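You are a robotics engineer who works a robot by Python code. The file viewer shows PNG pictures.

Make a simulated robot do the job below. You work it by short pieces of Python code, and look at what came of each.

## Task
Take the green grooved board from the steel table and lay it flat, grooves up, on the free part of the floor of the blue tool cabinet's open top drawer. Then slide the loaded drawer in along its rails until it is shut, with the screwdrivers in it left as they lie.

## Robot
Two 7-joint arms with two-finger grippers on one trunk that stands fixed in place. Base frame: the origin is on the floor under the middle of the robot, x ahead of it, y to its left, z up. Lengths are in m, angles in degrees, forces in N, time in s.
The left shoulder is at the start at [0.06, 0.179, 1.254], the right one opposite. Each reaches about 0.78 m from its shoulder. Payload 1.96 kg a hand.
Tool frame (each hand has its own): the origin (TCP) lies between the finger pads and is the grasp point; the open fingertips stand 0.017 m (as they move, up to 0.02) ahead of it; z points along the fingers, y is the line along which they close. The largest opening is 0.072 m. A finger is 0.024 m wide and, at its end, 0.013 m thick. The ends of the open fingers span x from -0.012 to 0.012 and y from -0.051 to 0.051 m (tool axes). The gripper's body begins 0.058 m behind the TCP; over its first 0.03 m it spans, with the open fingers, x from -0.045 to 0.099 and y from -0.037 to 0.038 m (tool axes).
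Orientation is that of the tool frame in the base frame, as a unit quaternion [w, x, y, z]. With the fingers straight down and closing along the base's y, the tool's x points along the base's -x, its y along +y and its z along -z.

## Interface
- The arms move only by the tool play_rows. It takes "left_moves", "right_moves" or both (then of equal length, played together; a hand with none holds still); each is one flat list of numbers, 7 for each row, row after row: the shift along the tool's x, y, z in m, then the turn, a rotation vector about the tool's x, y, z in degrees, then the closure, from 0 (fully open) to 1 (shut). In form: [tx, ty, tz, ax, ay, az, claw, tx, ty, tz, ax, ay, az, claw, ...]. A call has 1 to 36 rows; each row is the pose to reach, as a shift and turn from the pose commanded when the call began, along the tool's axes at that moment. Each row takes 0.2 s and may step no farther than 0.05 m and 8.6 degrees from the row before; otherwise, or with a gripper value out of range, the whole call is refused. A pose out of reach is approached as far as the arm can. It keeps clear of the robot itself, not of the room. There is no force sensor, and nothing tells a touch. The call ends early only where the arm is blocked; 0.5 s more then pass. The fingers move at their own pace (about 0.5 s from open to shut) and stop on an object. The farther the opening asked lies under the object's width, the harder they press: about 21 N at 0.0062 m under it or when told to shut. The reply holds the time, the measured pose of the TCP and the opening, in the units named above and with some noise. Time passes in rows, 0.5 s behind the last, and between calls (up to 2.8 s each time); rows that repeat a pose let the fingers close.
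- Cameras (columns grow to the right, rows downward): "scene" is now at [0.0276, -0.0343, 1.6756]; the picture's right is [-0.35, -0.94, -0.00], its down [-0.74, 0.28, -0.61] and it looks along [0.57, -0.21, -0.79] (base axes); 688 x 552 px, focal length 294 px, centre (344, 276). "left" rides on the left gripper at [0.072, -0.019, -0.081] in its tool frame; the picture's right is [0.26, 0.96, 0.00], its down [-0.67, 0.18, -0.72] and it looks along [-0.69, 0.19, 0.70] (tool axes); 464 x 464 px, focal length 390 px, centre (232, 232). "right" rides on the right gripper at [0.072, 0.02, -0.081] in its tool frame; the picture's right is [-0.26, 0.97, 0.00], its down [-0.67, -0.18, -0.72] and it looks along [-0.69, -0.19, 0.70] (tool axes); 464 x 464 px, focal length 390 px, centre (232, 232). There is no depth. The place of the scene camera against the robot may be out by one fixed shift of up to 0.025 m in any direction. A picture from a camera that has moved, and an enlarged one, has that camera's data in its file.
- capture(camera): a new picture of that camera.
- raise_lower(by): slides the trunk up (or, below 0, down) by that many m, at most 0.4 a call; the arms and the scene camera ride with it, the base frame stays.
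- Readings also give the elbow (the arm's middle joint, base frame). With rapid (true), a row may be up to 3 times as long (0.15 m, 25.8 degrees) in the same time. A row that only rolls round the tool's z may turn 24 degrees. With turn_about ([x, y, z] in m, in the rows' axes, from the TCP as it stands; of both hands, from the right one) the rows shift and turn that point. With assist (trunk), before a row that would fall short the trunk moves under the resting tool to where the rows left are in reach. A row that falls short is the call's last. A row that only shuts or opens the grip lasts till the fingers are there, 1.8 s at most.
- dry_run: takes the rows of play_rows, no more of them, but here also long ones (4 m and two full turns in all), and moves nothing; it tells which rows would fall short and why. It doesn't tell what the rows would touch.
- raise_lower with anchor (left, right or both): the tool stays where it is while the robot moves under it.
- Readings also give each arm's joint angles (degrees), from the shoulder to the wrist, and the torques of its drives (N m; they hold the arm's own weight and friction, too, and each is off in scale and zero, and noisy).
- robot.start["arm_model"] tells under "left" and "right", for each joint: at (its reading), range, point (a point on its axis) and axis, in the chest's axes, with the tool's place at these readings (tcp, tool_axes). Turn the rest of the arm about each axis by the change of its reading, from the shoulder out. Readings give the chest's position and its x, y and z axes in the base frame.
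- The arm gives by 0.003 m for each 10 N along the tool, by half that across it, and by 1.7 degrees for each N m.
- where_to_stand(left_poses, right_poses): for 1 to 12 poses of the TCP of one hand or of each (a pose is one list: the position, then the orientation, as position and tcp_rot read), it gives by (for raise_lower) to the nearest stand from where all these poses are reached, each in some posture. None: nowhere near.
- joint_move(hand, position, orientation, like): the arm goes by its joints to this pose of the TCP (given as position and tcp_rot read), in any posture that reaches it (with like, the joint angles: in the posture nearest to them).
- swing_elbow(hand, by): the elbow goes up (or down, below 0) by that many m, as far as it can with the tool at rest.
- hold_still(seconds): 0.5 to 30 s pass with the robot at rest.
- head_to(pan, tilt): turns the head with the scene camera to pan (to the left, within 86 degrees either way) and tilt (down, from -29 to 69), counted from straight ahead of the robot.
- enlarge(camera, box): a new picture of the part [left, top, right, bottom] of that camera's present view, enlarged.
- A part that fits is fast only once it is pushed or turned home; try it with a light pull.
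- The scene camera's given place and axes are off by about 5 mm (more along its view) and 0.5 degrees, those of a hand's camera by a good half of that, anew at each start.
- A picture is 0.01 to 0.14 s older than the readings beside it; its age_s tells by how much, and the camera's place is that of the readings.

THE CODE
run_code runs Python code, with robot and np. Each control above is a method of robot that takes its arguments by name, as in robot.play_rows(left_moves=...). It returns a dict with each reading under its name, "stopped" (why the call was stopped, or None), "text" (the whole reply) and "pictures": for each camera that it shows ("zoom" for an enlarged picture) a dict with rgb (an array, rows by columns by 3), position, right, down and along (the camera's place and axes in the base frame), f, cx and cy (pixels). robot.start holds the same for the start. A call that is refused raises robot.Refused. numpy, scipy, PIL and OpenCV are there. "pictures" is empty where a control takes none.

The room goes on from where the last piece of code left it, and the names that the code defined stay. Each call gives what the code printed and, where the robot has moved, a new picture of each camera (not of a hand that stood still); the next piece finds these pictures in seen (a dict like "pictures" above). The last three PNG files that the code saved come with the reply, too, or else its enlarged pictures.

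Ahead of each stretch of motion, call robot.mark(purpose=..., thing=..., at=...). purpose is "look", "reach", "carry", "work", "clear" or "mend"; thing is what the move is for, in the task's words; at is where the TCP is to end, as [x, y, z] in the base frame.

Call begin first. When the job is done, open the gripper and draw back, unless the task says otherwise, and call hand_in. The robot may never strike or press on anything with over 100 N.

Request:
begin()

```text
The code runs in /workdir/runs/start0.
time_s: 0.0
left_position: [0.4024, 0.0175, 1.1344]
left_tcp_rot: [0.0, 0.0, 1.0, 0.001]
left_grip_width: 0.0722
left_joint angles: [-22.8, 17.9, 2.5, 112.6, -1.0, 49.5, 25.8]
left_joint torques: [-0.24, -11.74, 0.26, -7.03, 0.16, -0.01, -0.05]
left_elbow: [0.1663, 0.132, 1.5007]
right_position: [0.1193, -0.5232, 1.1676]
right_tcp_rot: [0.0, 0.001, 1.0, 0.001]
right_grip_width: 0.0721
right_joint angles: [73.5, 8.7, -7.3, 117.8, 1.4, 53.5, -81.5]
right_joint torques: [0.04, -8.18, -0.36, -5.6, -0.05, 0.03, 0.01]
right_elbow: [0.0782, -0.2526, 1.5155]
trunk travel left (down, up): [-0.799, 0.191]
chest position: [0.0019, -0.0011, 1.2526]
chest axes: [[1.0, 0.0, -0.0007], [0.0, 1.0, 0.0013], [0.0007, -0.0013, 1.0]]
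head pan, tilt: [-20.5, 52.4]
at 0 s; pictures: scene, right, left
```

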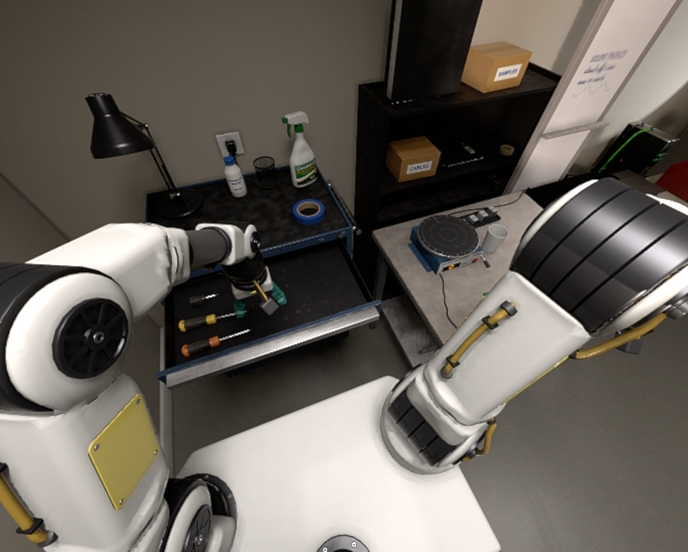

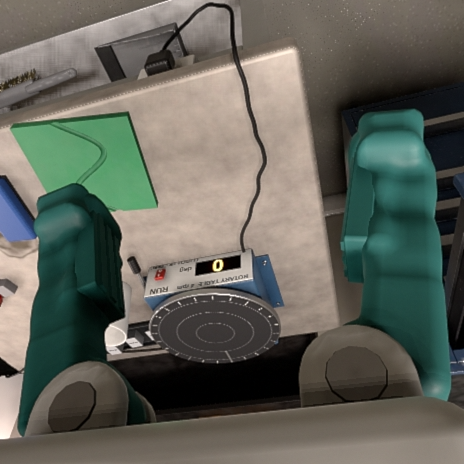

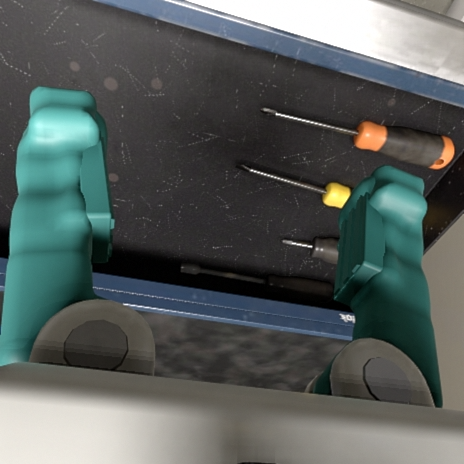

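```python
import numpy as np, cv2
from PIL import Image
np.set_printoptions(precision=4, suppress=True)
S=robot.start
print(S.keys())
for k,p in S['pictures'].items():
    print(k,{a:(b if a!='rgb' else b.shape) for a,b in p.items()})
print(S['arm_model'])
print(S['text'])
z=robot.enlarge(camera='scene',box=[140,170,420,400])
print(z['text'])
z2=robot.enlarge(camera='scene',box=[360,160,600,400])
z3=robot.enlarge(camera='right',box=[0,70,200,270])
```

```text
dict_keys(['stopped', 'text', 'time_s', 'left_position', 'left_tcp_rot', 'left_grip_width', 'left_joint angles', 'left_joint torques', 'left_elbow', 'right_position', 'right_tcp_rot', 'right_grip_width', 'right_joint angles', 'right_joint torques', 'right_elbow', 'trunk travel left (down, up)', 'chest position', 'chest axes', 'head pan, tilt', 'pictures', 'arm_model'])
scene {'position': array([ 0.0276, -0.0343,  1.6756]), 'right': array([-0.3496, -0.9369, -0.0009]), 'down': array([-0.7425,  0.2777, -0.6095]), 'along': array([ 0.5713, -0.2124, -0.7928]), 'f': 293.5, 'cx': 344.0, 'cy': 276.0, 'age_s': 0.042, 'rgb': (552, 688, 3)}
right {'position': array([ 0.0482, -0.5034,  1.2482]), 'right': array([0.2633, 0.9647, 0.0013]), 'down': array([ 0.6745, -0.1851,  0.7147]), 'along': array([ 0.6897, -0.1873, -0.6994]), 'f': 390.5, 'cx': 232.0, 'cy': 232.0, 'age_s': 0.038, 'rgb': (464, 464, 3)}
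left {'position': array([ 0.3306, -0.0025,  1.2146]), 'right': array([-0.2621,  0.965 ,  0.0007]), 'down': array([0.6755, 0.1829, 0.7144]), 'along': array([ 0.6892,  0.1877, -0.6998]), 'f': 390.5, 'cx': 232.0, 'cy': 232.0, 'age_s': 0.04, 'rgb': (464, 464, 3)}
{'left': {'at': [-22.79, 17.9, 2.51, 112.59, -0.99, 49.54, 25.83], 'range': [[-129.0, 129.0], [-18.0, 155.0], [-147.0, 147.0], [2.0, 147.0], [-164.0, 164.0], [-115.0, 55.0], [-172.0, 172.0]], 'point': [[0.0591, 0.18, -0.0998], [0.0591, 0.1801, 0.0002], [0.082, 0.1706, 0.0773], [0.1651, 0.1342, 0.2466], [0.2542, 0.0917, 0.208], [0.4, 0.021, 0.07], [0.4001, 0.0209, 0.0]], 'axis': [[-0.0007, 0.0013, 1.0], [0.3873, 0.922, -0.0009], [-0.2826, 0.1178, -0.952], [0.4253, 0.9049, -0.0143], [-0.6853, 0.3323, 0.648], [0.4355, 0.9002, -0.0011], [-0.0006, 0.0015, 1.0]], 'slides': [False, False, False, False, False, False, False], 'tcp': [0.4002, 0.0207, -0.118], 'tool_axes': [[-1.0, -0.0003, -0.0006], [-0.0003, 1.0, -0.0015], [0.0006, -0.0015, -1.0]]}, 'right': {'at': [73.52, 8.71, -7.27, 117.82, 1.36, 53.53, -81.52], 'range': [[-129.0, 129.0], [-18.0, 155.0], [-147.0, 147.0], [2.0, 147.0], [-164.0, 164.0], [-115.0, 55.0], [-172.0, 172.0]], 'point': [[0.0591, -0.1771, -0.0993], [0.0591, -0.177, 0.0007], [0.0625, -0.1886, 0.0807], [0.0759, -0.2496, 0.2624], [0.0917, -0.3495, 0.2308], [0.117, -0.519, 0.1045], [0.1171, -0.5191, 0.0345]], 'axis': [[0.0007, -0.0013, -1.0], [0.9589, 0.2837, 0.0004], [0.0423, -0.144, 0.9887], [0.9867, 0.1615, -0.0186], [0.1191, -0.7963, -0.5931], [0.989, 0.1476, 0.0005], [0.0007, -0.0016, -1.0]], 'slides': [False, False, False, False, False, False, False], 'tcp': [0.1172, -0.5193, -0.0835], 'tool_axes': [[-1.0, -0.0001, -0.0007], [-0.0001, 1.0, -0.0016], [0.0007, -0.0016, -1.0]]}}
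time_s: 0.0
left_position: [0.4024, 0.0175, 1.1344]
left_tcp_rot: [0.0, 0.0, 1.0, 0.001]
left_grip_width: 0.0722
left_joint angles: [-22.8, 17.9, 2.5, 112.6, -1.0, 49.5, 25.8]
left_joint torques: [-0.24, -11.74, 0.26, -7.03, 0.16, -0.01, -0.05]
left_elbow: [0.1663, 0.132, 1.5007]
right_position: [0.1193, -0.5232, 1.1676]
right_tcp_rot: [0.0, 0.001, 1.0, 0.001]
right_grip_width: 0.0721
right_joint angles: [73.5, 8.7, -7.3, 117.8, 1.4, 53.5, -81.5]
right_joint torques: [0.04, -8.18, -0.36, -5.6, -0.05, 0.03, 0.01]
right_elbow: [0.0782, -0.2526, 1.5155]
trunk travel left (down, up): [-0.799, 0.191]
chest position: [0.0019, -0.0011, 1.2526]
chest axes: [[1.0, 0.0, -0.0007], [0.0, 1.0, 0.0013], [0.0007, -0.0013, 1.0]]
head pan, tilt: [-20.5, 52.4]
2.40 times; it has an f, cx and cy of its own
at 0 s; pictures: 002_zoom.png, 003_zoom.png, 004_zoom.png
```

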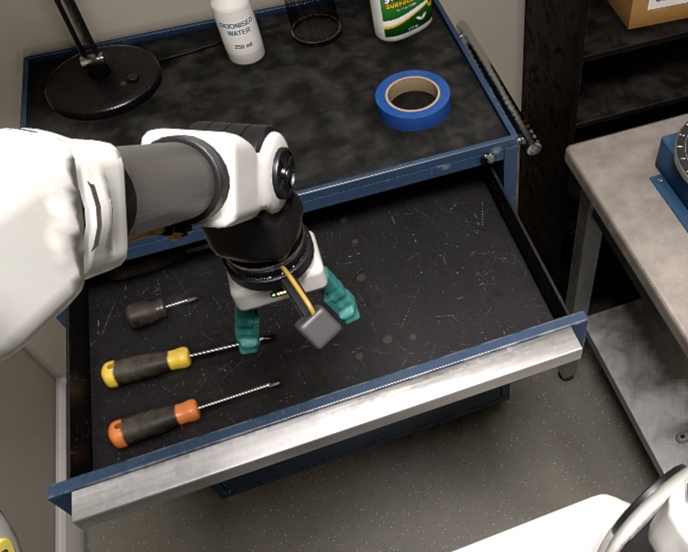

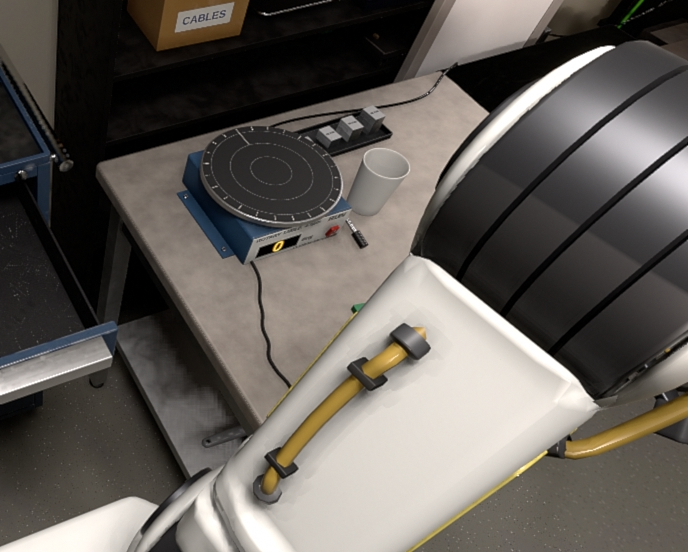

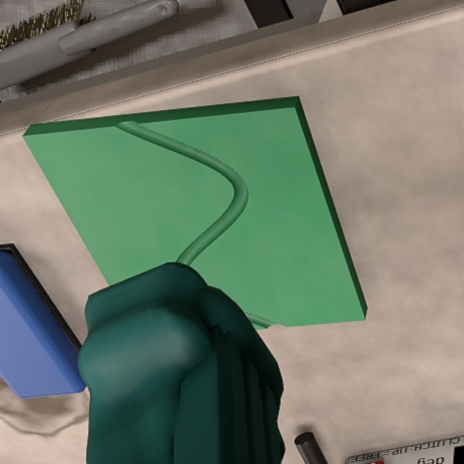

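```python
def ray(p,u,v):
    d=p['along']+p['right']*(u-p['cx'])/p['f']+p['down']*(v-p['cy'])/p['f']
    return np.array(p['position']),d/np.linalg.norm(d)
def onz(p,u,v,z):
    o,d=ray(p,u,v); return o+d*(z-o[2])/d[2]
def proj(p,X):
    q=np.array(X)-p['position']; w=q@p['along']
    return np.array([p['cx']+p['f']*(q@p['right'])/w,p['cy']+p['f']*(q@p['down'])/w])
def tri(*obs):
    A=np.zeros((3,3));b=np.zeros(3);rs=[]
    for p,u,v in obs:
        o,d=ray(p,u,v);M=np.eye(3)-np.outer(d,d);A+=M;b+=M@o;rs.append((o,M))
    X=np.linalg.solve(A,b)
    return X,[round(float(np.linalg.norm(M@(X-o))),4) for o,M in rs]
def zoom(cam,box):
    r=robot.enlarge(camera=cam,box=box); return r['pictures']['zoom']
P0=S['pictures']
Zs_dr=z['pictures']['zoom'];Zs_tb=z2['pictures']['zoom'];Zr_b=z3['pictures']['zoom']
Zr_rot=zoom('right',[110,220,350,460])
Zs_rot=zoom('scene',[395,195,515,291])
Zr_top=zoom('right',[0,0,320,320])
for q in (Zr_rot,Zs_rot,Zr_top): print(q['f'],q['cx'],q['cy'],q['rgb'].shape)
```

```text
755.0 235.9 23.2 (464, 464, 3)
1682.5 -292.4 465.2 (552, 688, 3)
566.3 336.4 336.4 (464, 464, 3)
at 0 s; pictures: 005_zoom.png, 006_zoom.png, 007_zoom.png
```

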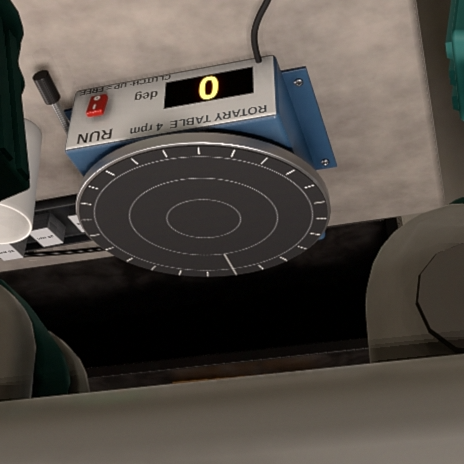

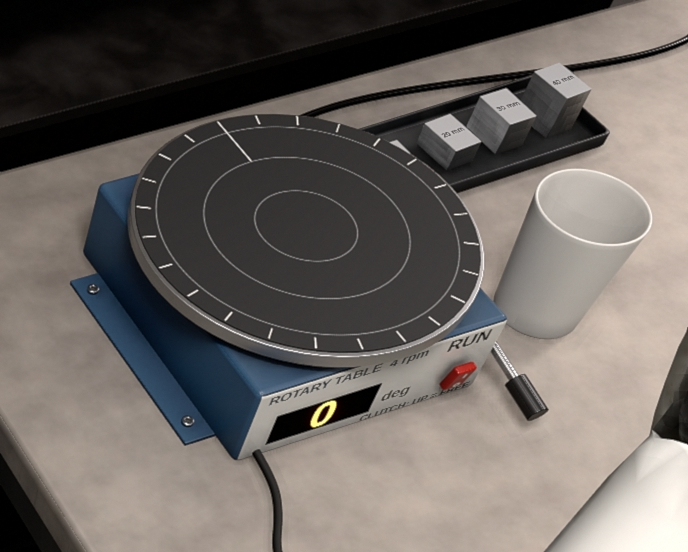

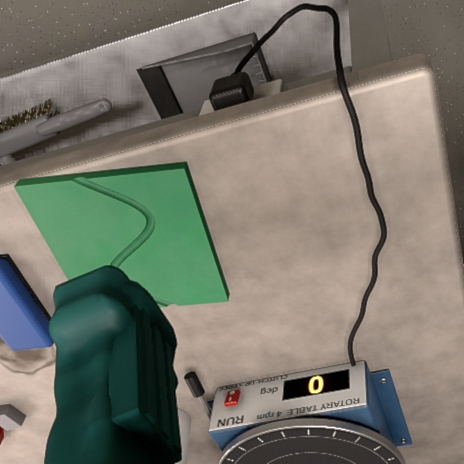

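```python
pairs={'screw near':((188,421),(298,82)),'screw far':((94,290),(324,162)),'zero':((323,413),(208,88)),'disc c':((306,226),(203,218)),'knob':((527,397),(46,87)),'flange near':((184,444),(305,66)),'flange far':((70,282),(337,167)),'tick':((251,161),(229,254))}
for k,(a,b) in pairs.items():
    print(k,*tri((Zs_rot,*a),(Zr_rot,*b)))
for zt in (0.72,0.74,0.76,0.78,0.8):
    print(zt,[onz(Zr_b,u,v,zt+0.012) for u,v in [(24,135),(296,110),(364,320)]], onz(Zr_top,428,68,zt),onz(Zr_top,0,190,zt))
```

```text
screw near [ 0.5863 -0.5889  0.7933] [0.0014, 0.0014]
screw far [ 0.7151 -0.5875  0.7968] [0.0031, 0.0031]
zero [ 0.5488 -0.6645  0.8132] [0.002, 0.002]
disc c [ 0.6528 -0.6979  0.8798] [0.0036, 0.0036]
knob [ 0.5191 -0.8103  0.8029] [0.003, 0.003]
flange near [ 0.5731 -0.5794  0.7874] [0.0009, 0.0009]
flange far [ 0.7292 -0.576   0.7957] [0.0034, 0.0034]
tick [ 0.7137 -0.6899  0.8877] [0.0028, 0.0028]
0.72 [array([ 0.2576, -0.901 ,  0.732 ]), array([ 0.2874, -0.7253,  0.732 ]), array([ 0.463 , -0.7542,  0.732 ])] [ 0.2582 -0.4747  0.72  ] [ 0.2624 -0.9287  0.72  ]
0.74 [array([ 0.2494, -0.8856,  0.752 ]), array([ 0.2781, -0.7167,  0.752 ]), array([ 0.4469, -0.7445,  0.752 ])] [ 0.2502 -0.4758  0.74  ] [ 0.2543 -0.9126  0.74  ]
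0.76 [array([ 0.2413, -0.8702,  0.772 ]), array([ 0.2689, -0.7081,  0.772 ]), array([ 0.4308, -0.7348,  0.772 ])] [ 0.2423 -0.4768  0.76  ] [ 0.2462 -0.8965  0.76  ]
0.78 [array([ 0.2332, -0.8548,  0.792 ]), array([ 0.2596, -0.6995,  0.792 ]), array([ 0.4148, -0.7251,  0.792 ])] [ 0.2343 -0.4779  0.78  ] [ 0.2381 -0.8804  0.78  ]
0.8 [array([ 0.2251, -0.8394,  0.812 ]), array([ 0.2503, -0.6909,  0.812 ]), array([ 0.3987, -0.7154,  0.812 ])] [ 0.2264 -0.479   0.8   ] [ 0.23   -0.8643  0.8   ]
at 0 s; pictures: none, as the robot has not moved
```

```python
Zs_sd=zoom('scene',[165,270,305,382])
Zl_sd=zoom('left',[164,40,464,340])
Zs_rc=zoom('scene',[290,220,410,340])
for q in (Zs_sd,Zl_sd,Zs_rc): print(q['f'],q['cx'],q['cy'],q['rgb'].shape)
for y in (0.036,0.051,-0.036,-0.051):
    for x in (-0.012,0.012):
        print(x,y,proj(Zs_sd,[0.4024+x,0.0175+y,1.1174]))
```

```text
1442.1 879.7 30.3 (552, 688, 3)
604.0 105.2 297.0 (464, 464, 3)
1349.9 316.4 257.6 (552, 688, 3)
-0.012 0.036 [403.0997 247.8762]
0.012 0.036 [394.47   203.3999]
-0.012 0.051 [368.4088 258.5458]
0.012 0.051 [360.4775 213.6208]
-0.012 -0.036 [564.8563 198.1258]
0.012 -0.036 [553.067  155.7131]
-0.012 -0.051 [597.5971 188.0559]
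0.012 -0.051 [585.1876 146.0551]
at 0 s; pictures: 008_zoom.png, 009_zoom.png, 010_zoom.png
```

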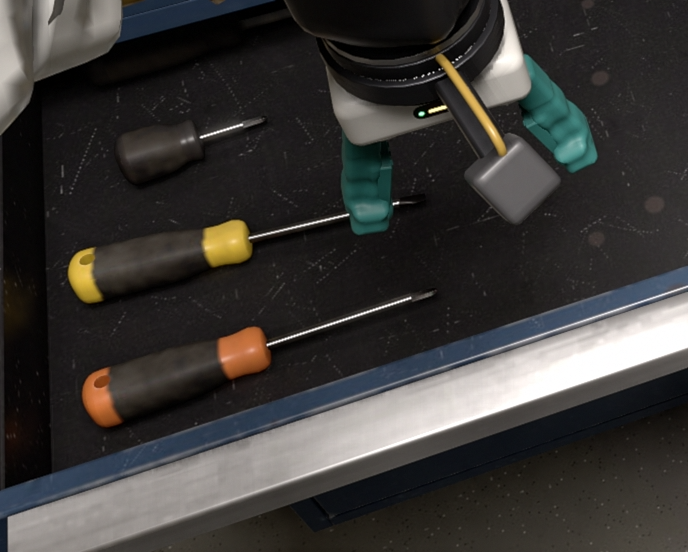

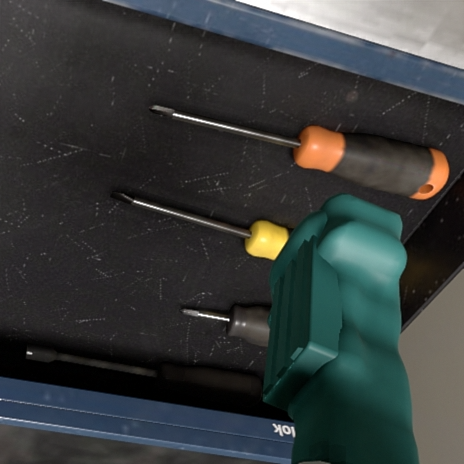

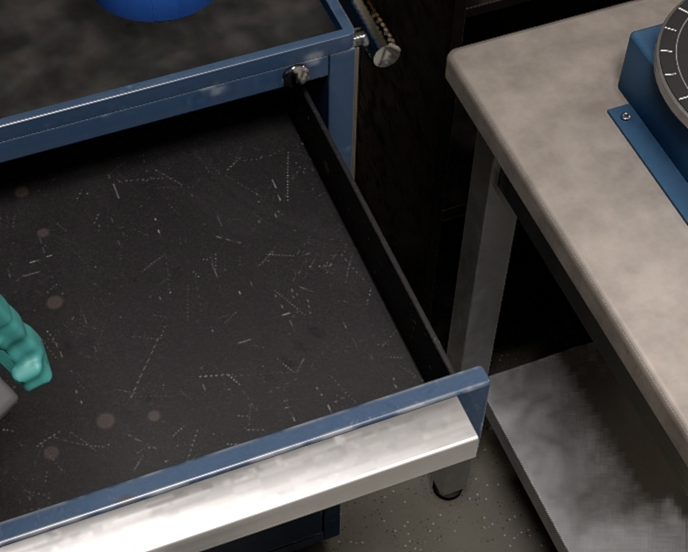

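```python
L0=P0['left']
pairs={'orange tip':((Zs_sd,437,292),(Zl_sd,151,109)),'yellow tip':((Zs_sd,425,198),(Zl_sd,111,194)),'stub tip':((Zs_sd,267,119),(Zl_sd,182,312)),
'orange neck':((Zs_sd,268,345),(Zl_sd,298,144)),'yellow neck':((Zs_sd,250,239),(Zl_sd,248,234)),'orange hole':((Zs_sd,101,382),(Zl_sd,426,188)),
'stain1':((Zs_rc,105,421),(L0,111,84)),'stain2':((Zs_rc,154,416),(L0,74,66)),'stain3':((Zs_rc,51,453),(L0,156,84)),'stain4':((Zs_rc,54,302),(L0,113,177))}
def shifted(p,s):
    q=dict(p);q['position']=p['position']+np.array(s);return q
for sh in ([0,0,0],0.012*P0['scene']['down']+0.003*P0['scene']['right']):
  print('shift',sh)
  for k,(a,b) in pairs.items():
    print(k,*tri((shifted(a[0],sh),*a[1:]),b))
```

```text
shift [0, 0, 0]
orange tip [0.4882 0.0695 0.9047] [0.0044, 0.0044]
yellow tip [0.6382 0.0852 0.781 ] [0.005, 0.005]
stub tip [0.7087 0.1724 0.834 ] [0.0024, 0.0024]
orange neck [0.5061 0.1765 0.871 ] [0.0058, 0.0058]
yellow neck [0.6046 0.1894 0.8425] [0.0052, 0.0052]
orange hole [0.5074 0.2669 0.8848] [0.0059, 0.0059]
stain1 [ 0.4932 -0.0604  0.9158] [0.0043, 0.0043]
stain2 [ 0.4936 -0.0923  0.902 ] [0.0047, 0.0047]
stain3 [ 0.4628 -0.0229  0.9529] [0.0022, 0.0022]
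stain4 [ 0.6361 -0.0584  0.8612] [0.0068, 0.0068]
shift [-0.01    0.0005 -0.0073]
orange tip [0.5218 0.0825 0.8308] [0.0002, 0.0002]
yellow tip [0.6284 0.0843 0.7844] [0.0012, 0.0012]
stub tip [0.6776 0.1625 0.8595] [0.0028, 0.0028]
orange neck [0.5101 0.1831 0.8509] [0.0, 0.0]
yellow neck [0.5983 0.189  0.8406] [0.001, 0.001]
orange hole [0.5058 0.2707 0.8753] [0.0002, 0.0002]
stain1 [ 0.5049 -0.0635  0.8832] [0.0013, 0.0013]
stain2 [ 0.4989 -0.0955  0.8798] [0.0011, 0.0011]
stain3 [ 0.4951 -0.0247  0.8815] [0.0022, 0.0022]
stain4 [ 0.5997 -0.0545  0.8968] [0.0014, 0.0014]
at 0 s; pictures: none, as the robot has not moved
```

```python
Zr_cab=zoom('right',[324,70,464,400])
Zl_all=zoom('left',[0,0,464,464])
def save(name,p,g=1.0,scale=1):
    im=p['rgb'] if isinstance(p,dict) else p
    im=(255*(im/255.)**g).astype(np.uint8)
    if scale!=1: im=cv2.resize(im,None,fx=scale,fy=scale,interpolation=cv2.INTER_CUBIC)
    Image.fromarray(im).save(name)
save('a.png',P0['right'],0.6,2);save('b.png',P0['left'],0.7,2);save('c.png',P0['scene'],0.6,2)
```

```text
at 0 s; pictures: a.png, b.png, c.png
```

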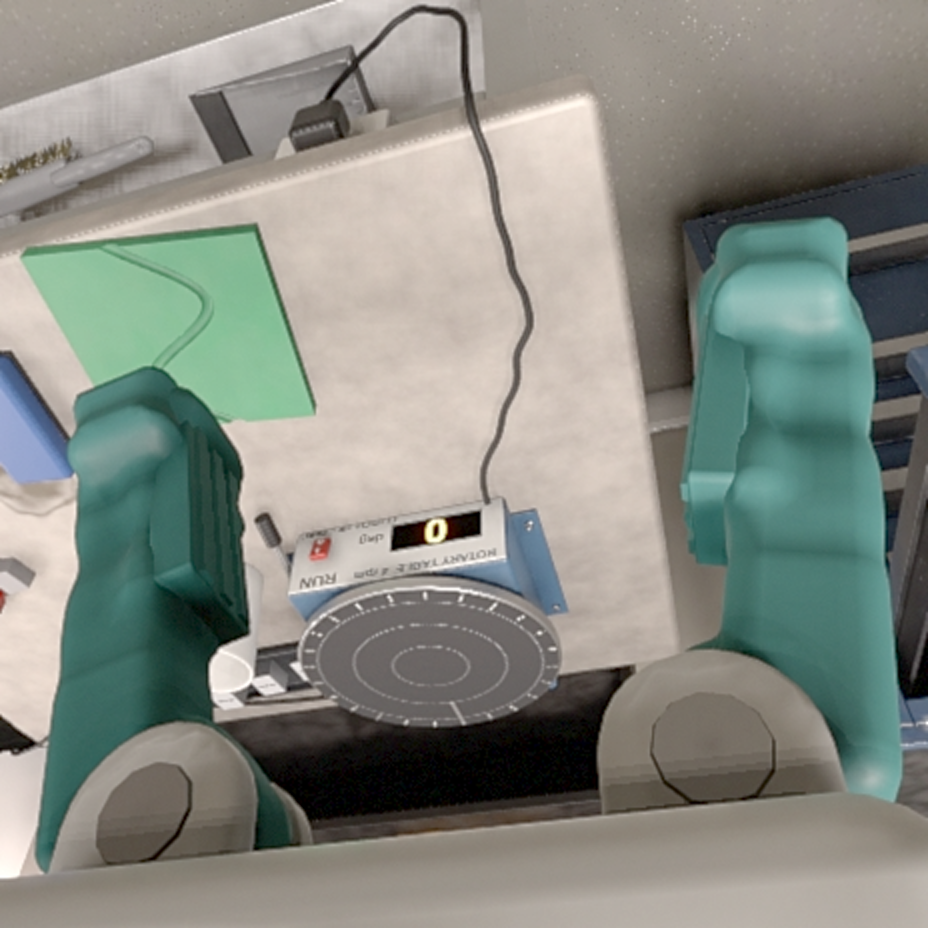

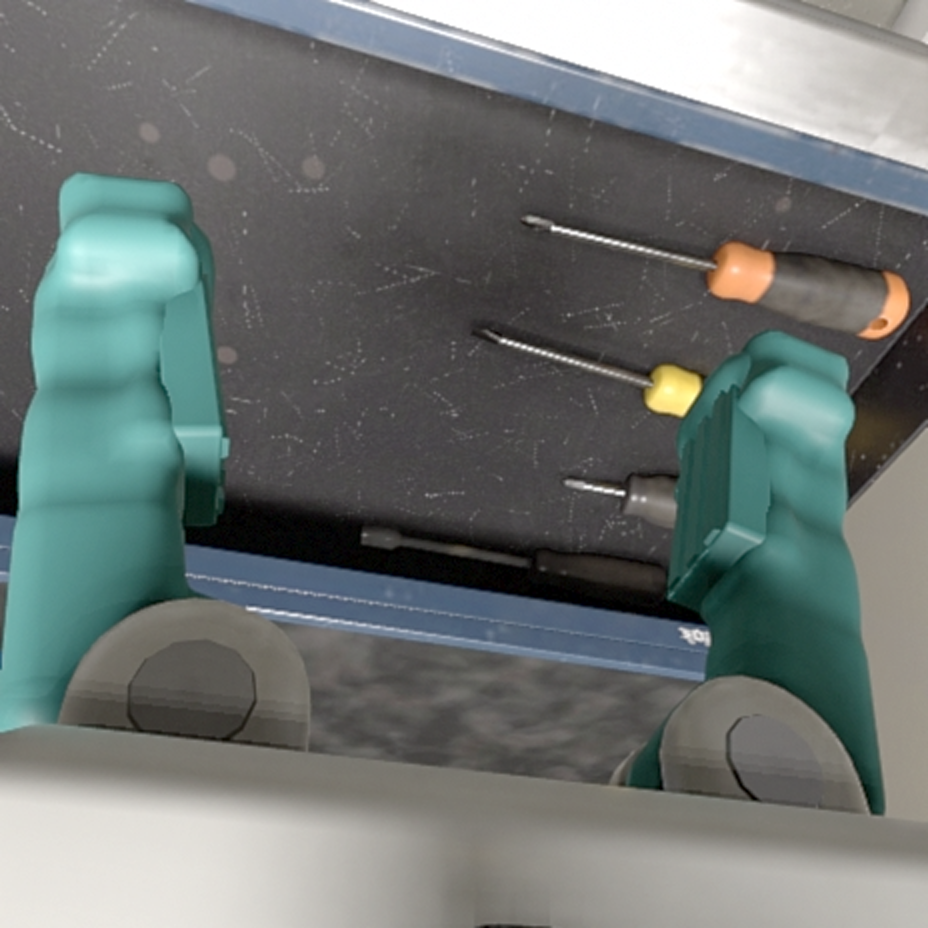

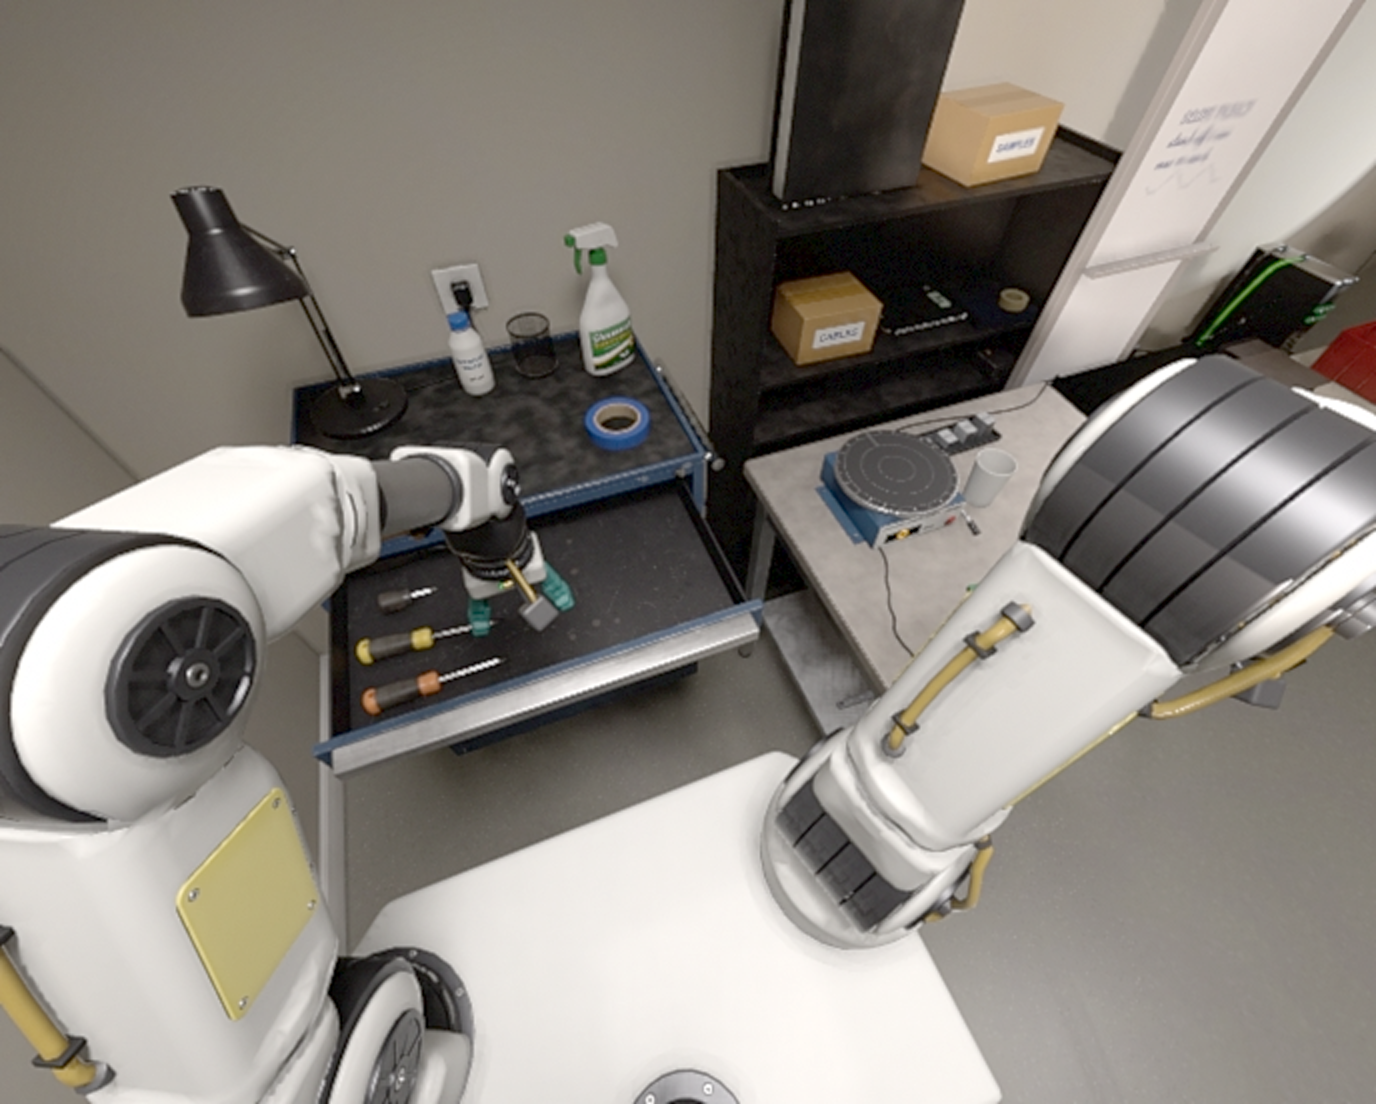

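```python
sh=0.012*P0['scene']['down']+0.003*P0['scene']['right']
def plane(p,a,b):
    o,d1=ray(p,*a);_,d2=ray(p,*b);n=np.cross(d1,d2);n/=np.linalg.norm(n);return o,n
def line2(pl1,pl2,y=0):
    A=np.array([pl1[1],pl2[1],[0,1,0]]);b=np.array([pl1[1]@pl1[0],pl2[1]@pl2[0],y]);return np.linalg.solve(A,b)
for s in (np.zeros(3),sh,sh+0.015*np.array([.57,0.05,-.82]),sh-0.015*np.array([.57,0.05,-.82])):
    Q=shifted(Zs_dr,s)
    a=plane(Q,(49,487),(586,312)); b=plane(L0,(92,0),(464,107))
    print('front inner top',line2(a,b,0),line2(a,b,0.2))
    print(' corner',tri((shifted(Zs_rc,s),(482),(428)),(P0['right'],455,175)), ' screw', tri((shifted(Zs_rot,s),188,421),(Zr_rot,298,82)))
for zt in (0.88,0.9,0.92,0.94):
    Q=shifted(Zs_dr,sh)
    print(zt,onz(Q,49,487,zt),onz(Q,586,312,zt),onz(L0,92,0,zt),onz(L0,464,107,zt))

from scipy.spatial.transform import Rotation as Rot
from scipy.optimize import least_squares
AM=S['arm_model']
def fk(side,q,chest=np.array(S['chest position']),pts=False):
    m=AM[side];R=np.eye(3);t=np.zeros(3);P=[]
    for i in range(7):
        a=np.array(m['axis'][i]);a/=np.linalg.norm(a);p=np.array(m['point'][i])
        P.append(R@p+t+chest)
        Ri=Rot.from_rotvec(a*np.radians(q[i]-m['at'][i])).as_matrix()
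        t=R@(p-Ri@p)+t;R=R@Ri
    pos=R@np.array(m['tcp'])+t+chest;Rt=R@np.array(m['tool_axes']).T
    return (pos,Rt,np.array(P)) if pts else (pos,Rt)
print(fk('right',S['right_joint angles']))
```

```text
front inner top [0.4073 0.     0.989 ] [0.4091 0.2    0.9853]
 corner (array([ 0.4333, -0.3082,  0.8442]), [0.0096, 0.0096])  screw (array([ 0.5863, -0.5889,  0.7933]), [0.0014, 0.0014])
front inner top [0.4297 0.     0.9233] [0.4314 0.2    0.9195]
 corner (array([ 0.4249, -0.3081,  0.8455]), [0.0039, 0.0039])  screw (array([ 0.5713, -0.584 ,  0.8009]), [0.0063, 0.0063])
front inner top [0.4269 0.     0.9315] [0.4286 0.2    0.9277]
 corner (array([ 0.4303, -0.3052,  0.8396]), [0.0038, 0.0038])  screw (array([ 0.5806, -0.5843,  0.7906]), [0.0086, 0.0086])
front inner top [0.4325 0.     0.9151] [0.4342 0.2    0.9113]
 corner (array([ 0.4195, -0.3109,  0.8514]), [0.0039, 0.0039])  screw (array([ 0.562 , -0.5837,  0.8111]), [0.004, 0.004])
0.88 [0.453  0.3439 0.88  ] [ 0.4542 -0.3212  0.88  ] [ 0.4442 -0.0819  0.88  ] [0.445  0.2508 0.88  ]
0.9 [0.442  0.3344 0.9   ] [ 0.4431 -0.3139  0.9   ] [ 0.4374 -0.0772  0.9   ] [0.4381 0.2356 0.9   ]
0.92 [0.4309 0.3248 0.92  ] [ 0.432  -0.3066  0.92  ] [ 0.4306 -0.0724  0.92  ] [0.4313 0.2205 0.92  ]
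0.94 [0.4199 0.3152 0.94  ] [ 0.4209 -0.2993  0.94  ] [ 0.4238 -0.0677  0.94  ] [0.4245 0.2053 0.94  ]
(array([ 0.1192, -0.5206,  1.1693]), array([[-1.    ,  0.0008,  0.0014],
       [ 0.0008,  1.    , -0.0026],
       [-0.0014, -0.0026, -1.    ]]))
at 0 s; pictures: none, as the robot has not moved
```

```python
def quat(R):
    q=Rot.from_matrix(R).as_quat();q=np.r_[q[3],q[:3]];return q if q[0]>=0 else -q
def q2R(q): return Rot.from_quat([q[1],q[2],q[3],q[0]]).as_matrix()
def Rside(h,pitch):
    # tool z at heading h, pitched down by pitch; tool x horizontal to the right of it; y below
    h,p=np.radians([h,pitch]);z=np.array([np.cos(h)*np.cos(p),np.sin(h)*np.cos(p),-np.sin(p)]);x=np.array([np.sin(h),-np.cos(h),0]);return np.c_[x,np.cross(z,x),z]
def ik(side,pos,R,q0,chest,w=0.002):
    lo,hi=np.array(AM[side]['range']).T
    def f(q):
        p,Rt=fk(side,q,chest);return np.r_[(p-pos)*100,Rot.from_matrix(Rt@R.T).as_rotvec()*20,w*(q-q0)]
    r=least_squares(f,np.clip(q0,lo+1.1,hi-1.1),bounds=(lo+1,hi-1));e=f(r.x);return r.x,np.linalg.norm(e[:3])/100,np.degrees(np.linalg.norm(e[3:6])/20)
q0=np.array(S['right_joint angles']);ch=np.array(S['chest position'])
for dz in (-0.1,-0.15):
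    c=ch+[0,0,dz];print('trunk',dz)
    for name,p,R,qq in [('press',[.322,-.77,.82],Rside(-75,52),q0),('press end',[.275,-.71,.82],Rside(-75,52),q0),('pre',[.15,-.70,.797],Rside(-12,0),np.array([90,80,0,40,40,-70,0.])),('pinch',[.205,-.71,.797],Rside(-12,0),np.array([90,80,0,40,40,-70,0.])),('place',[.55,-.17,.91],Rside(0,40),np.array([0,50,0,100,0,-20,0.]))]:
        q,e1,e2=ik('right',np.array(p),R,qq,c);print(name,q.round(0),round(e1,4),round(e2,2),fk('right',q,c,True)[2][3])
poses=[list(p)+list(quat(R)) for p,R in [([.322,-.77,.82],Rside(-75,52)),([.15,-.70,.797],Rside(-12,0)),([.205,-.71,.797],Rside(-12,0))]]
print(robot.where_to_stand(right_poses=poses)['text'])
```

```text
trunk -0.1
press [ 59.  85. -12.  46.   1.  13. -72.] 0.0 0.0 [ 0.1941 -0.4152  1.143 ]
press end [ 60.  70.  -9.  79.   5.  -6. -81.] 0.0 0.0 [ 0.1904 -0.4095  1.2144]
pre [ 93. 123. -64.  14. -21. -92. -38.] 0.0109 2.92 [ 0.0187 -0.3944  0.9938]
pinch [ 87. 123. -62.  14. -19. -87. -38.] 0.012 3.19 [ 0.0438 -0.3983  0.9943]
place [-31.  52. -31. 117. -14. -34. -54.] 0.0 0.0 [ 0.2676 -0.0752  1.2974]
trunk -0.15
press [ 59.  75. -11.  55.   1.  13. -74.] 0.0 0.0 [ 0.1949 -0.4122  1.1392]
press end [ 59.  61. -10.  85.   4.  -3. -80.] 0.0 0.0 [ 0.1853 -0.3982  1.204 ]
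pre [  83.  115.  -63.   32.  -19. -103.  -37.] 0.0 0.0 [ 0.0589 -0.4176  0.9742]
pinch [ 79. 115. -60.  29. -18. -97. -36.] 0.0 0.0 [ 0.0787 -0.417   0.9743]
place [-30.  41. -31. 120. -18. -28. -55.] 0.0 0.0 [ 0.2416 -0.0934  1.2883]
by: -0.4
at 0 s; pictures: scene
```

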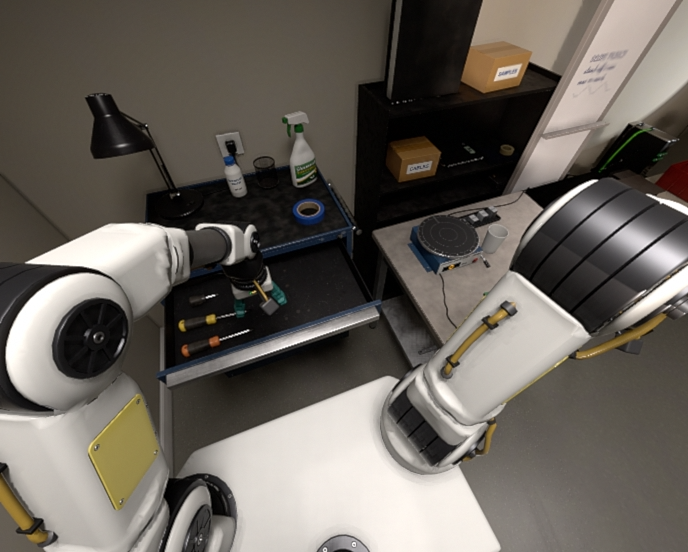

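```python
from scipy.spatial.transform import Slerp
CMD={s:[np.array(S[s+'_position']),q2R(S[s+'_tcp_rot']),0.0] for s in ('left','right')}
def rows(side,poses,base=None):
    p0,R0=(base or CMD[side])[:2];out=[]
    for p,R,c in poses:
        out+=list(R0.T@(np.array(p)-p0))+list(np.degrees(Rot.from_matrix(R0.T@R).as_rotvec()))+[float(c)]
    return [float(x) for x in out]
up=np.array([0,0,.15])
path=[([.30,-.74,.90],Rside(-75,52),1),([.322,-.77,.82],Rside(-75,52),1),([.275,-.71,.82],Rside(-75,52),1),([.24,-.70,.87],Rside(-72,35),.7),([.16,-.68,.85],Rside(-40,10),.5),([.15,-.67,.797],Rside(-22,0),.4),([.205,-.69,.797],Rside(-22,0),.4)]
r=robot.dry_run(right_moves=rows('right',[(np.array(p)+up,R,c) for p,R,c in path]))
print(r['text']);print(r.keys())
c=ch+[0,0,-.15]
for h,p in ((-22,[.15,-.67,.797]),(-22,[.205,-.69,.797]),(-15,[.205,-.69,.797]),(-30,[.205,-.69,.797])):
    q,e1,e2=ik('right',np.array(p),Rside(h,0),np.array([70,90,-20,60,-40,-80,-40.]),c);print(h,q.round(0),round(e1,4),round(e2,2),fk('right',q,c,True)[2][3])
```

```text
every row is in reach
dict_keys(['stopped', 'text', 'every row is in reach', 'pictures'])
-22 [  81.   96.  -30.   66.  -47. -103.  -58.] 0.0 0.0 [ 0.0876 -0.4428  1.0462]
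-22 [ 76.  96. -27.  61. -44. -95. -56.] 0.0 0.0 [ 0.1079 -0.4394  1.0435]
-15 [ 79. 100. -29.  51. -49. -97. -51.] 0.0 0.0 [ 0.0938 -0.4369  1.026 ]
-30 [ 74.  93. -25.  70. -38. -93. -60.] 0.0 0.0 [ 0.121  -0.4397  1.0588]
at 0 s; pictures: scene
```

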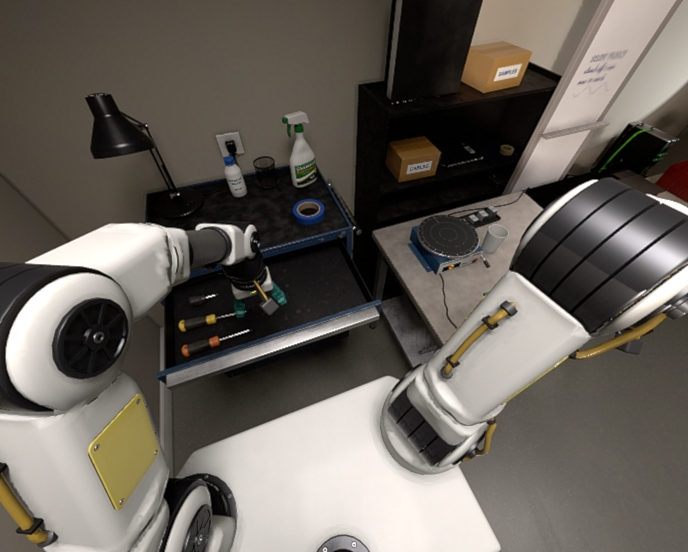

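```python
robot.mark(purpose='reach',thing='green grooved board',at=[0.119,-0.523,1.018])
r=robot.raise_lower(by=-0.15)
print(r['text'])
for s in CMD: CMD[s][0]=CMD[s][0]+np.array([0,0,-.15])
P1={k:robot.capture(camera=k)['pictures'][k] for k in ('scene','left','right')}
```

```text
time_s: 2.4
left_position: [0.4023, 0.016, 0.9851]
left_tcp_rot: [0.0, 0.0, 1.0, 0.001]
left_grip_width: 0.0722
left_joint angles: [-23.0, 18.1, 2.3, 112.5, -1.0, 49.5, 25.8]
left_joint torques: [-0.16, -11.23, 0.24, -6.53, 0.12, -0.06, -0.03]
left_elbow: [0.1677, 0.1289, 1.353]
right_position: [0.1173, -0.5225, 1.0177]
right_tcp_rot: [-0.001, 0.001, 1.0, 0.001]
right_grip_width: 0.0721
right_joint angles: [73.8, 9.0, -7.0, 117.7, 1.3, 53.4, -81.5]
right_joint torques: [-0.2, -7.59, -0.36, -4.95, -0.07, -0.04, 0.02]
right_elbow: [0.0752, -0.2564, 1.3696]
trunk travel left (down, up): [-0.649, 0.341]
chest position: [0.0001, -0.0009, 1.1049]
chest axes: [[1.0, 0.0, -0.0007], [0.0, 1.0, 0.0013], [0.0007, -0.0013, 1.0]]
head pan, tilt: [-20.5, 52.4]
at 2 s; pictures: scene, right, left
```

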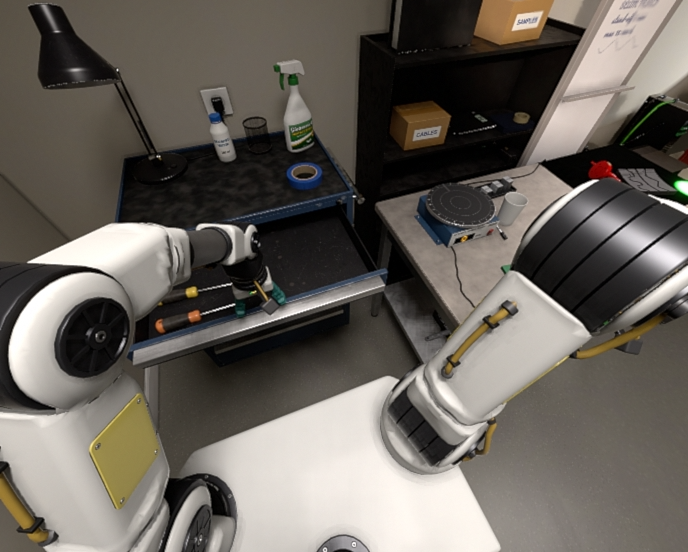

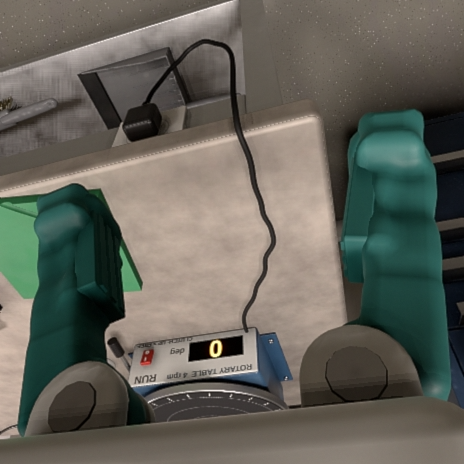

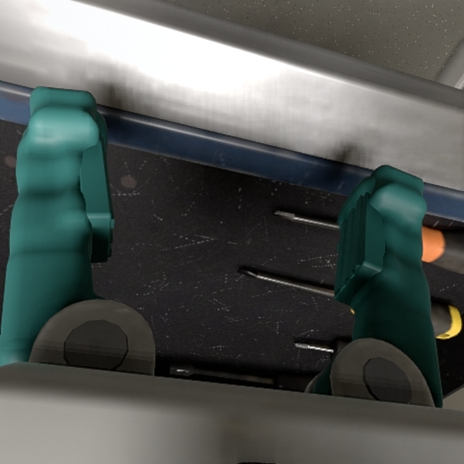

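```python
Zr1a=zoom('right',[0,90,220,310])
Zr1b=zoom('right',[90,270,300,464])
Zl1=zoom('left',[110,120,390,400])
print(P1['right']['position'],P1['left']['position'],P1['scene']['position'])
```

```text
[ 0.048  -0.5035  1.0996] [ 0.3305 -0.0015  1.065 ] [ 0.0274 -0.0342  1.5274]
at 2 s; pictures: 022_zoom.png, 023_zoom.png, 024_zoom.png
```

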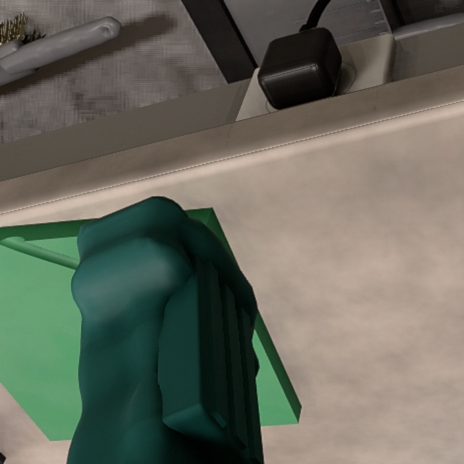

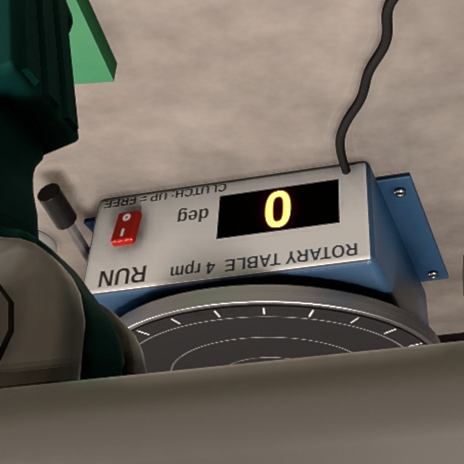

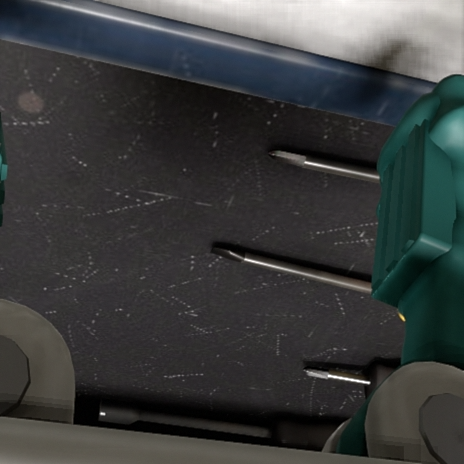

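```python
L1=P1['left'];R1=P1['right'];R0=P0['right']
for k,obs in {
'B bottom':[(Zr_b,299,97),(Zr1a,213,208)],'C top':[(Zr_b,365,320),(Zr1a,298,423)],'C bottom':[(Zr_b,367,307),(Zr1a,301,408)],
'groove':[(Zr_b,125,126),(Zr1a,10,243)],
'screw near':[(Zr_rot,298,82),(Zr1b,399,192)],'screw far':[(Zr_rot,324,162),(Zr1b,432,275)],'flange near':[(Zr_rot,305,66),(Zr1b,408,173)],'zero':[(Zr_rot,208,88),(Zr1b,278,209)],
'table corner':[(R0,295,48),(R1,319,115)],'plug cable':[(Zr_top,236,72),(Zr1a,309,28)],'cable top':[(R0,216,4),(R1,208,41)],
'orange tip':[(Zl_sd,151,109),(Zl1,269,153)],'yellow tip':[(Zl_sd,111,194),(Zl1,212,247)],'stub tip':[(Zl_sd,182,312),(Zl1,305,372)],'black tip':[(Zl_sd,27,353),(Zl1,100,413)],
'stain3':[(L0,156.5,84),(Zl1,31,102)],'stain1':[(L0,111,84),(L1,11,162)]}.items(): print(k,*tri(*obs))
a=plane(L0,(92,0),(464,107));b=plane(L1,(0,119),(464,221.5));print('front inner top',line2(a,b,0),line2(a,b,0.15))
a=plane(L0,(392,0),(464,22));b=plane(L1,(215,22),(464,92));print('handle',line2(a,b,0.1),line2(a,b,0.15))
save('a.png',L1,0.8,2);save('b.png',R1,0.8,2)
```

```text
B bottom [ 0.2469 -0.6887  0.8054] [0.0001, 0.0001]
C top [ 0.3924 -0.7107  0.8201] [0.0001, 0.0001]
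C bottom [ 0.3883 -0.7084  0.8128] [0.0003, 0.0003]
groove [ 0.2316 -0.7788  0.8194] [0.0, 0.0]
screw near [ 0.5618 -0.5853  0.8155] [0.0004, 0.0004]
screw far [ 0.6888 -0.5853  0.8175] [0.0006, 0.0006]
flange near [ 0.5474 -0.576   0.8109] [0.0001, 0.0001]
zero [ 0.5242 -0.6568  0.8367] [0.0006, 0.0006]
table corner [ 0.2264 -0.4779  0.802 ] [0.0016, 0.0016]
plug cable [ 0.2208 -0.6461  0.7051] [0.0003, 0.0003]
cable top [ 0.2085 -0.5732  0.6146] [0.0029, 0.0029]
orange tip [0.508  0.077  0.8579] [0.0006, 0.0006]
yellow tip [0.5804 0.0712 0.8549] [0.0012, 0.0012]
stub tip [0.6783 0.1611 0.8618] [0.0007, 0.0007]
black tip [0.7655 0.0428 0.8638] [0.0012, 0.0012]
stain3 [ 0.5121 -0.0268  0.8509] [0.0013, 0.0013]
stain1 [ 0.4899 -0.0723  0.8941] [0.0143, 0.0143]
front inner top [0.4274 0.     0.9299] [0.4279 0.15   0.9296]
handle [0.3823 0.1    0.896 ] [0.3809 0.15   0.8992]
at 2 s; pictures: a.png, b.png
```

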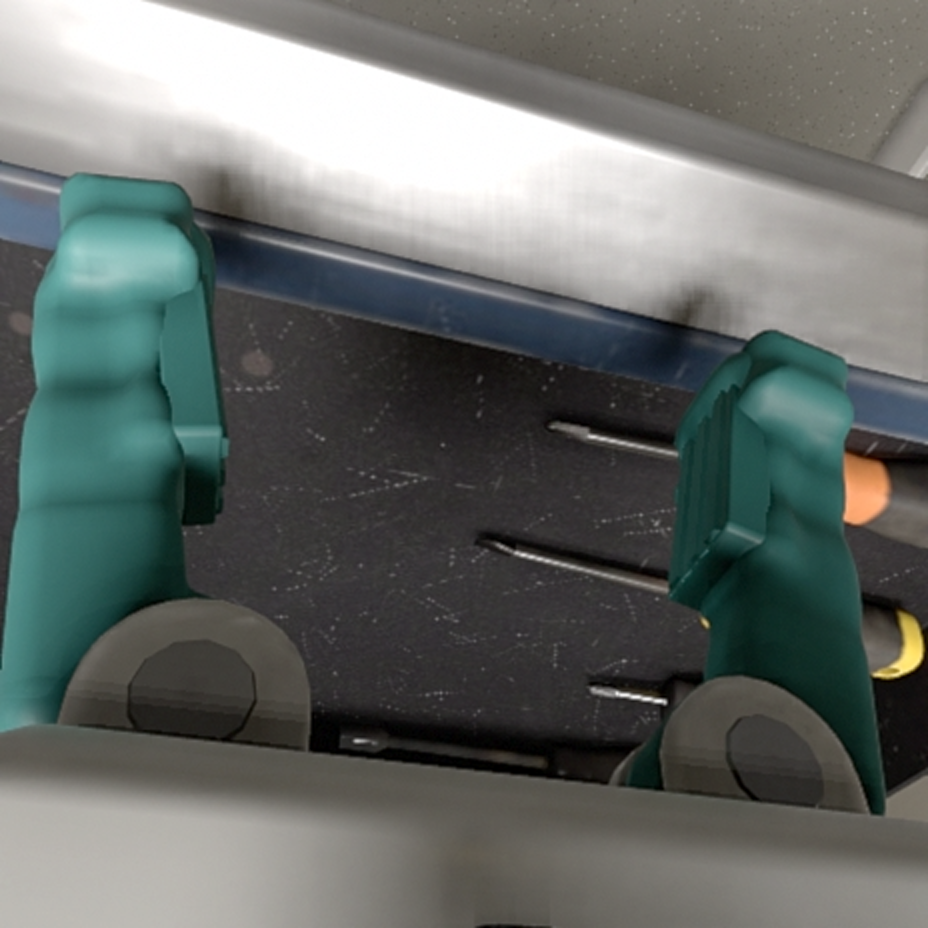

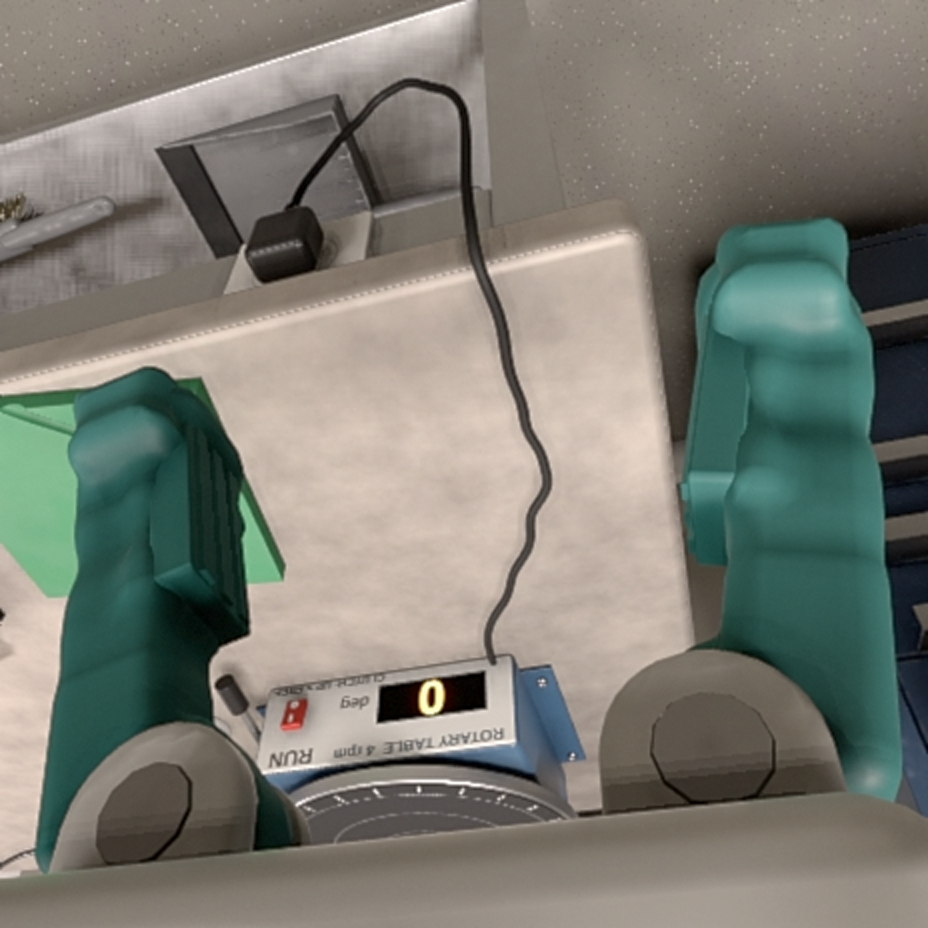

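```python
zt=0.810;zb=0.820
A=onz(Zr_b,24,135,zb);B=onz(Zr_b,296,110,zb);C=onz(Zr_b,365,320,zb);D=onz(Zr1a,50,440,zb)
print(A,B,C,D,onz(Zr_b,299,97,zt),onz(Zr_b,31,124,zt),onz(Zr_b,367,307,zt))
print(np.linalg.norm(A-B),np.linalg.norm(C-B),np.degrees(np.arctan2(*(C-B)[1::-1])),np.degrees(np.arctan2(*(B-A)[1::-1])))
print('edge line',[onz(R1,u/2,v/2,0.805) for u,v in ((0,383),(250,313),(600,236))],[onz(R1,u/2,v/2,0.809) for u,v in ((0,394),(250,325),(600,249))])
print('edge bottom',[onz(R1,u/2,v/2,0.78) for u,v in ((0,350),(600,203))])
print('cable',[onz(R1,u/2,v/2,0.812) for u,v in ((478,262),(510,370),(546,480),(490,630))])
print('blue thing',onz(R0,6,177,.825),onz(R0,38,238,.825))
Zs1=zoom('scene',[240,170,400,330])
Zs2=zoom('scene',[110,190,400,400])
```

```text
[ 0.2219 -0.8332  0.82  ] [ 0.2466 -0.6874  0.82  ] [ 0.3924 -0.7109  0.82  ] [ 0.3697 -0.8583  0.82  ] [ 0.2448 -0.6869  0.81  ] [ 0.2212 -0.833   0.81  ] [ 0.3904 -0.71    0.81  ]
0.14787257583749985 0.14766465817529184 -9.126981704122112 80.35905548071854
edge line [array([ 0.2245, -0.7856,  0.805 ]), array([ 0.2194, -0.6497,  0.805 ]), array([ 0.2229, -0.4922,  0.805 ])] [array([ 0.228 , -0.7865,  0.809 ]), array([ 0.223 , -0.6507,  0.809 ]), array([ 0.2264, -0.4932,  0.809 ])]
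edge bottom [array([ 0.221, -0.795,  0.78 ]), array([ 0.2219, -0.489 ,  0.78  ])]
cable [array([ 0.2172, -0.5432,  0.812 ]), array([ 0.2766, -0.5431,  0.812 ]), array([ 0.3553, -0.5411,  0.812 ]), array([ 0.4905, -0.6056,  0.812 ])]
blue thing [ 0.2819 -0.8837  0.825 ] [ 0.3978 -0.9145  0.825 ]
at 2 s; pictures: 025_zoom.png, 026_zoom.png
```

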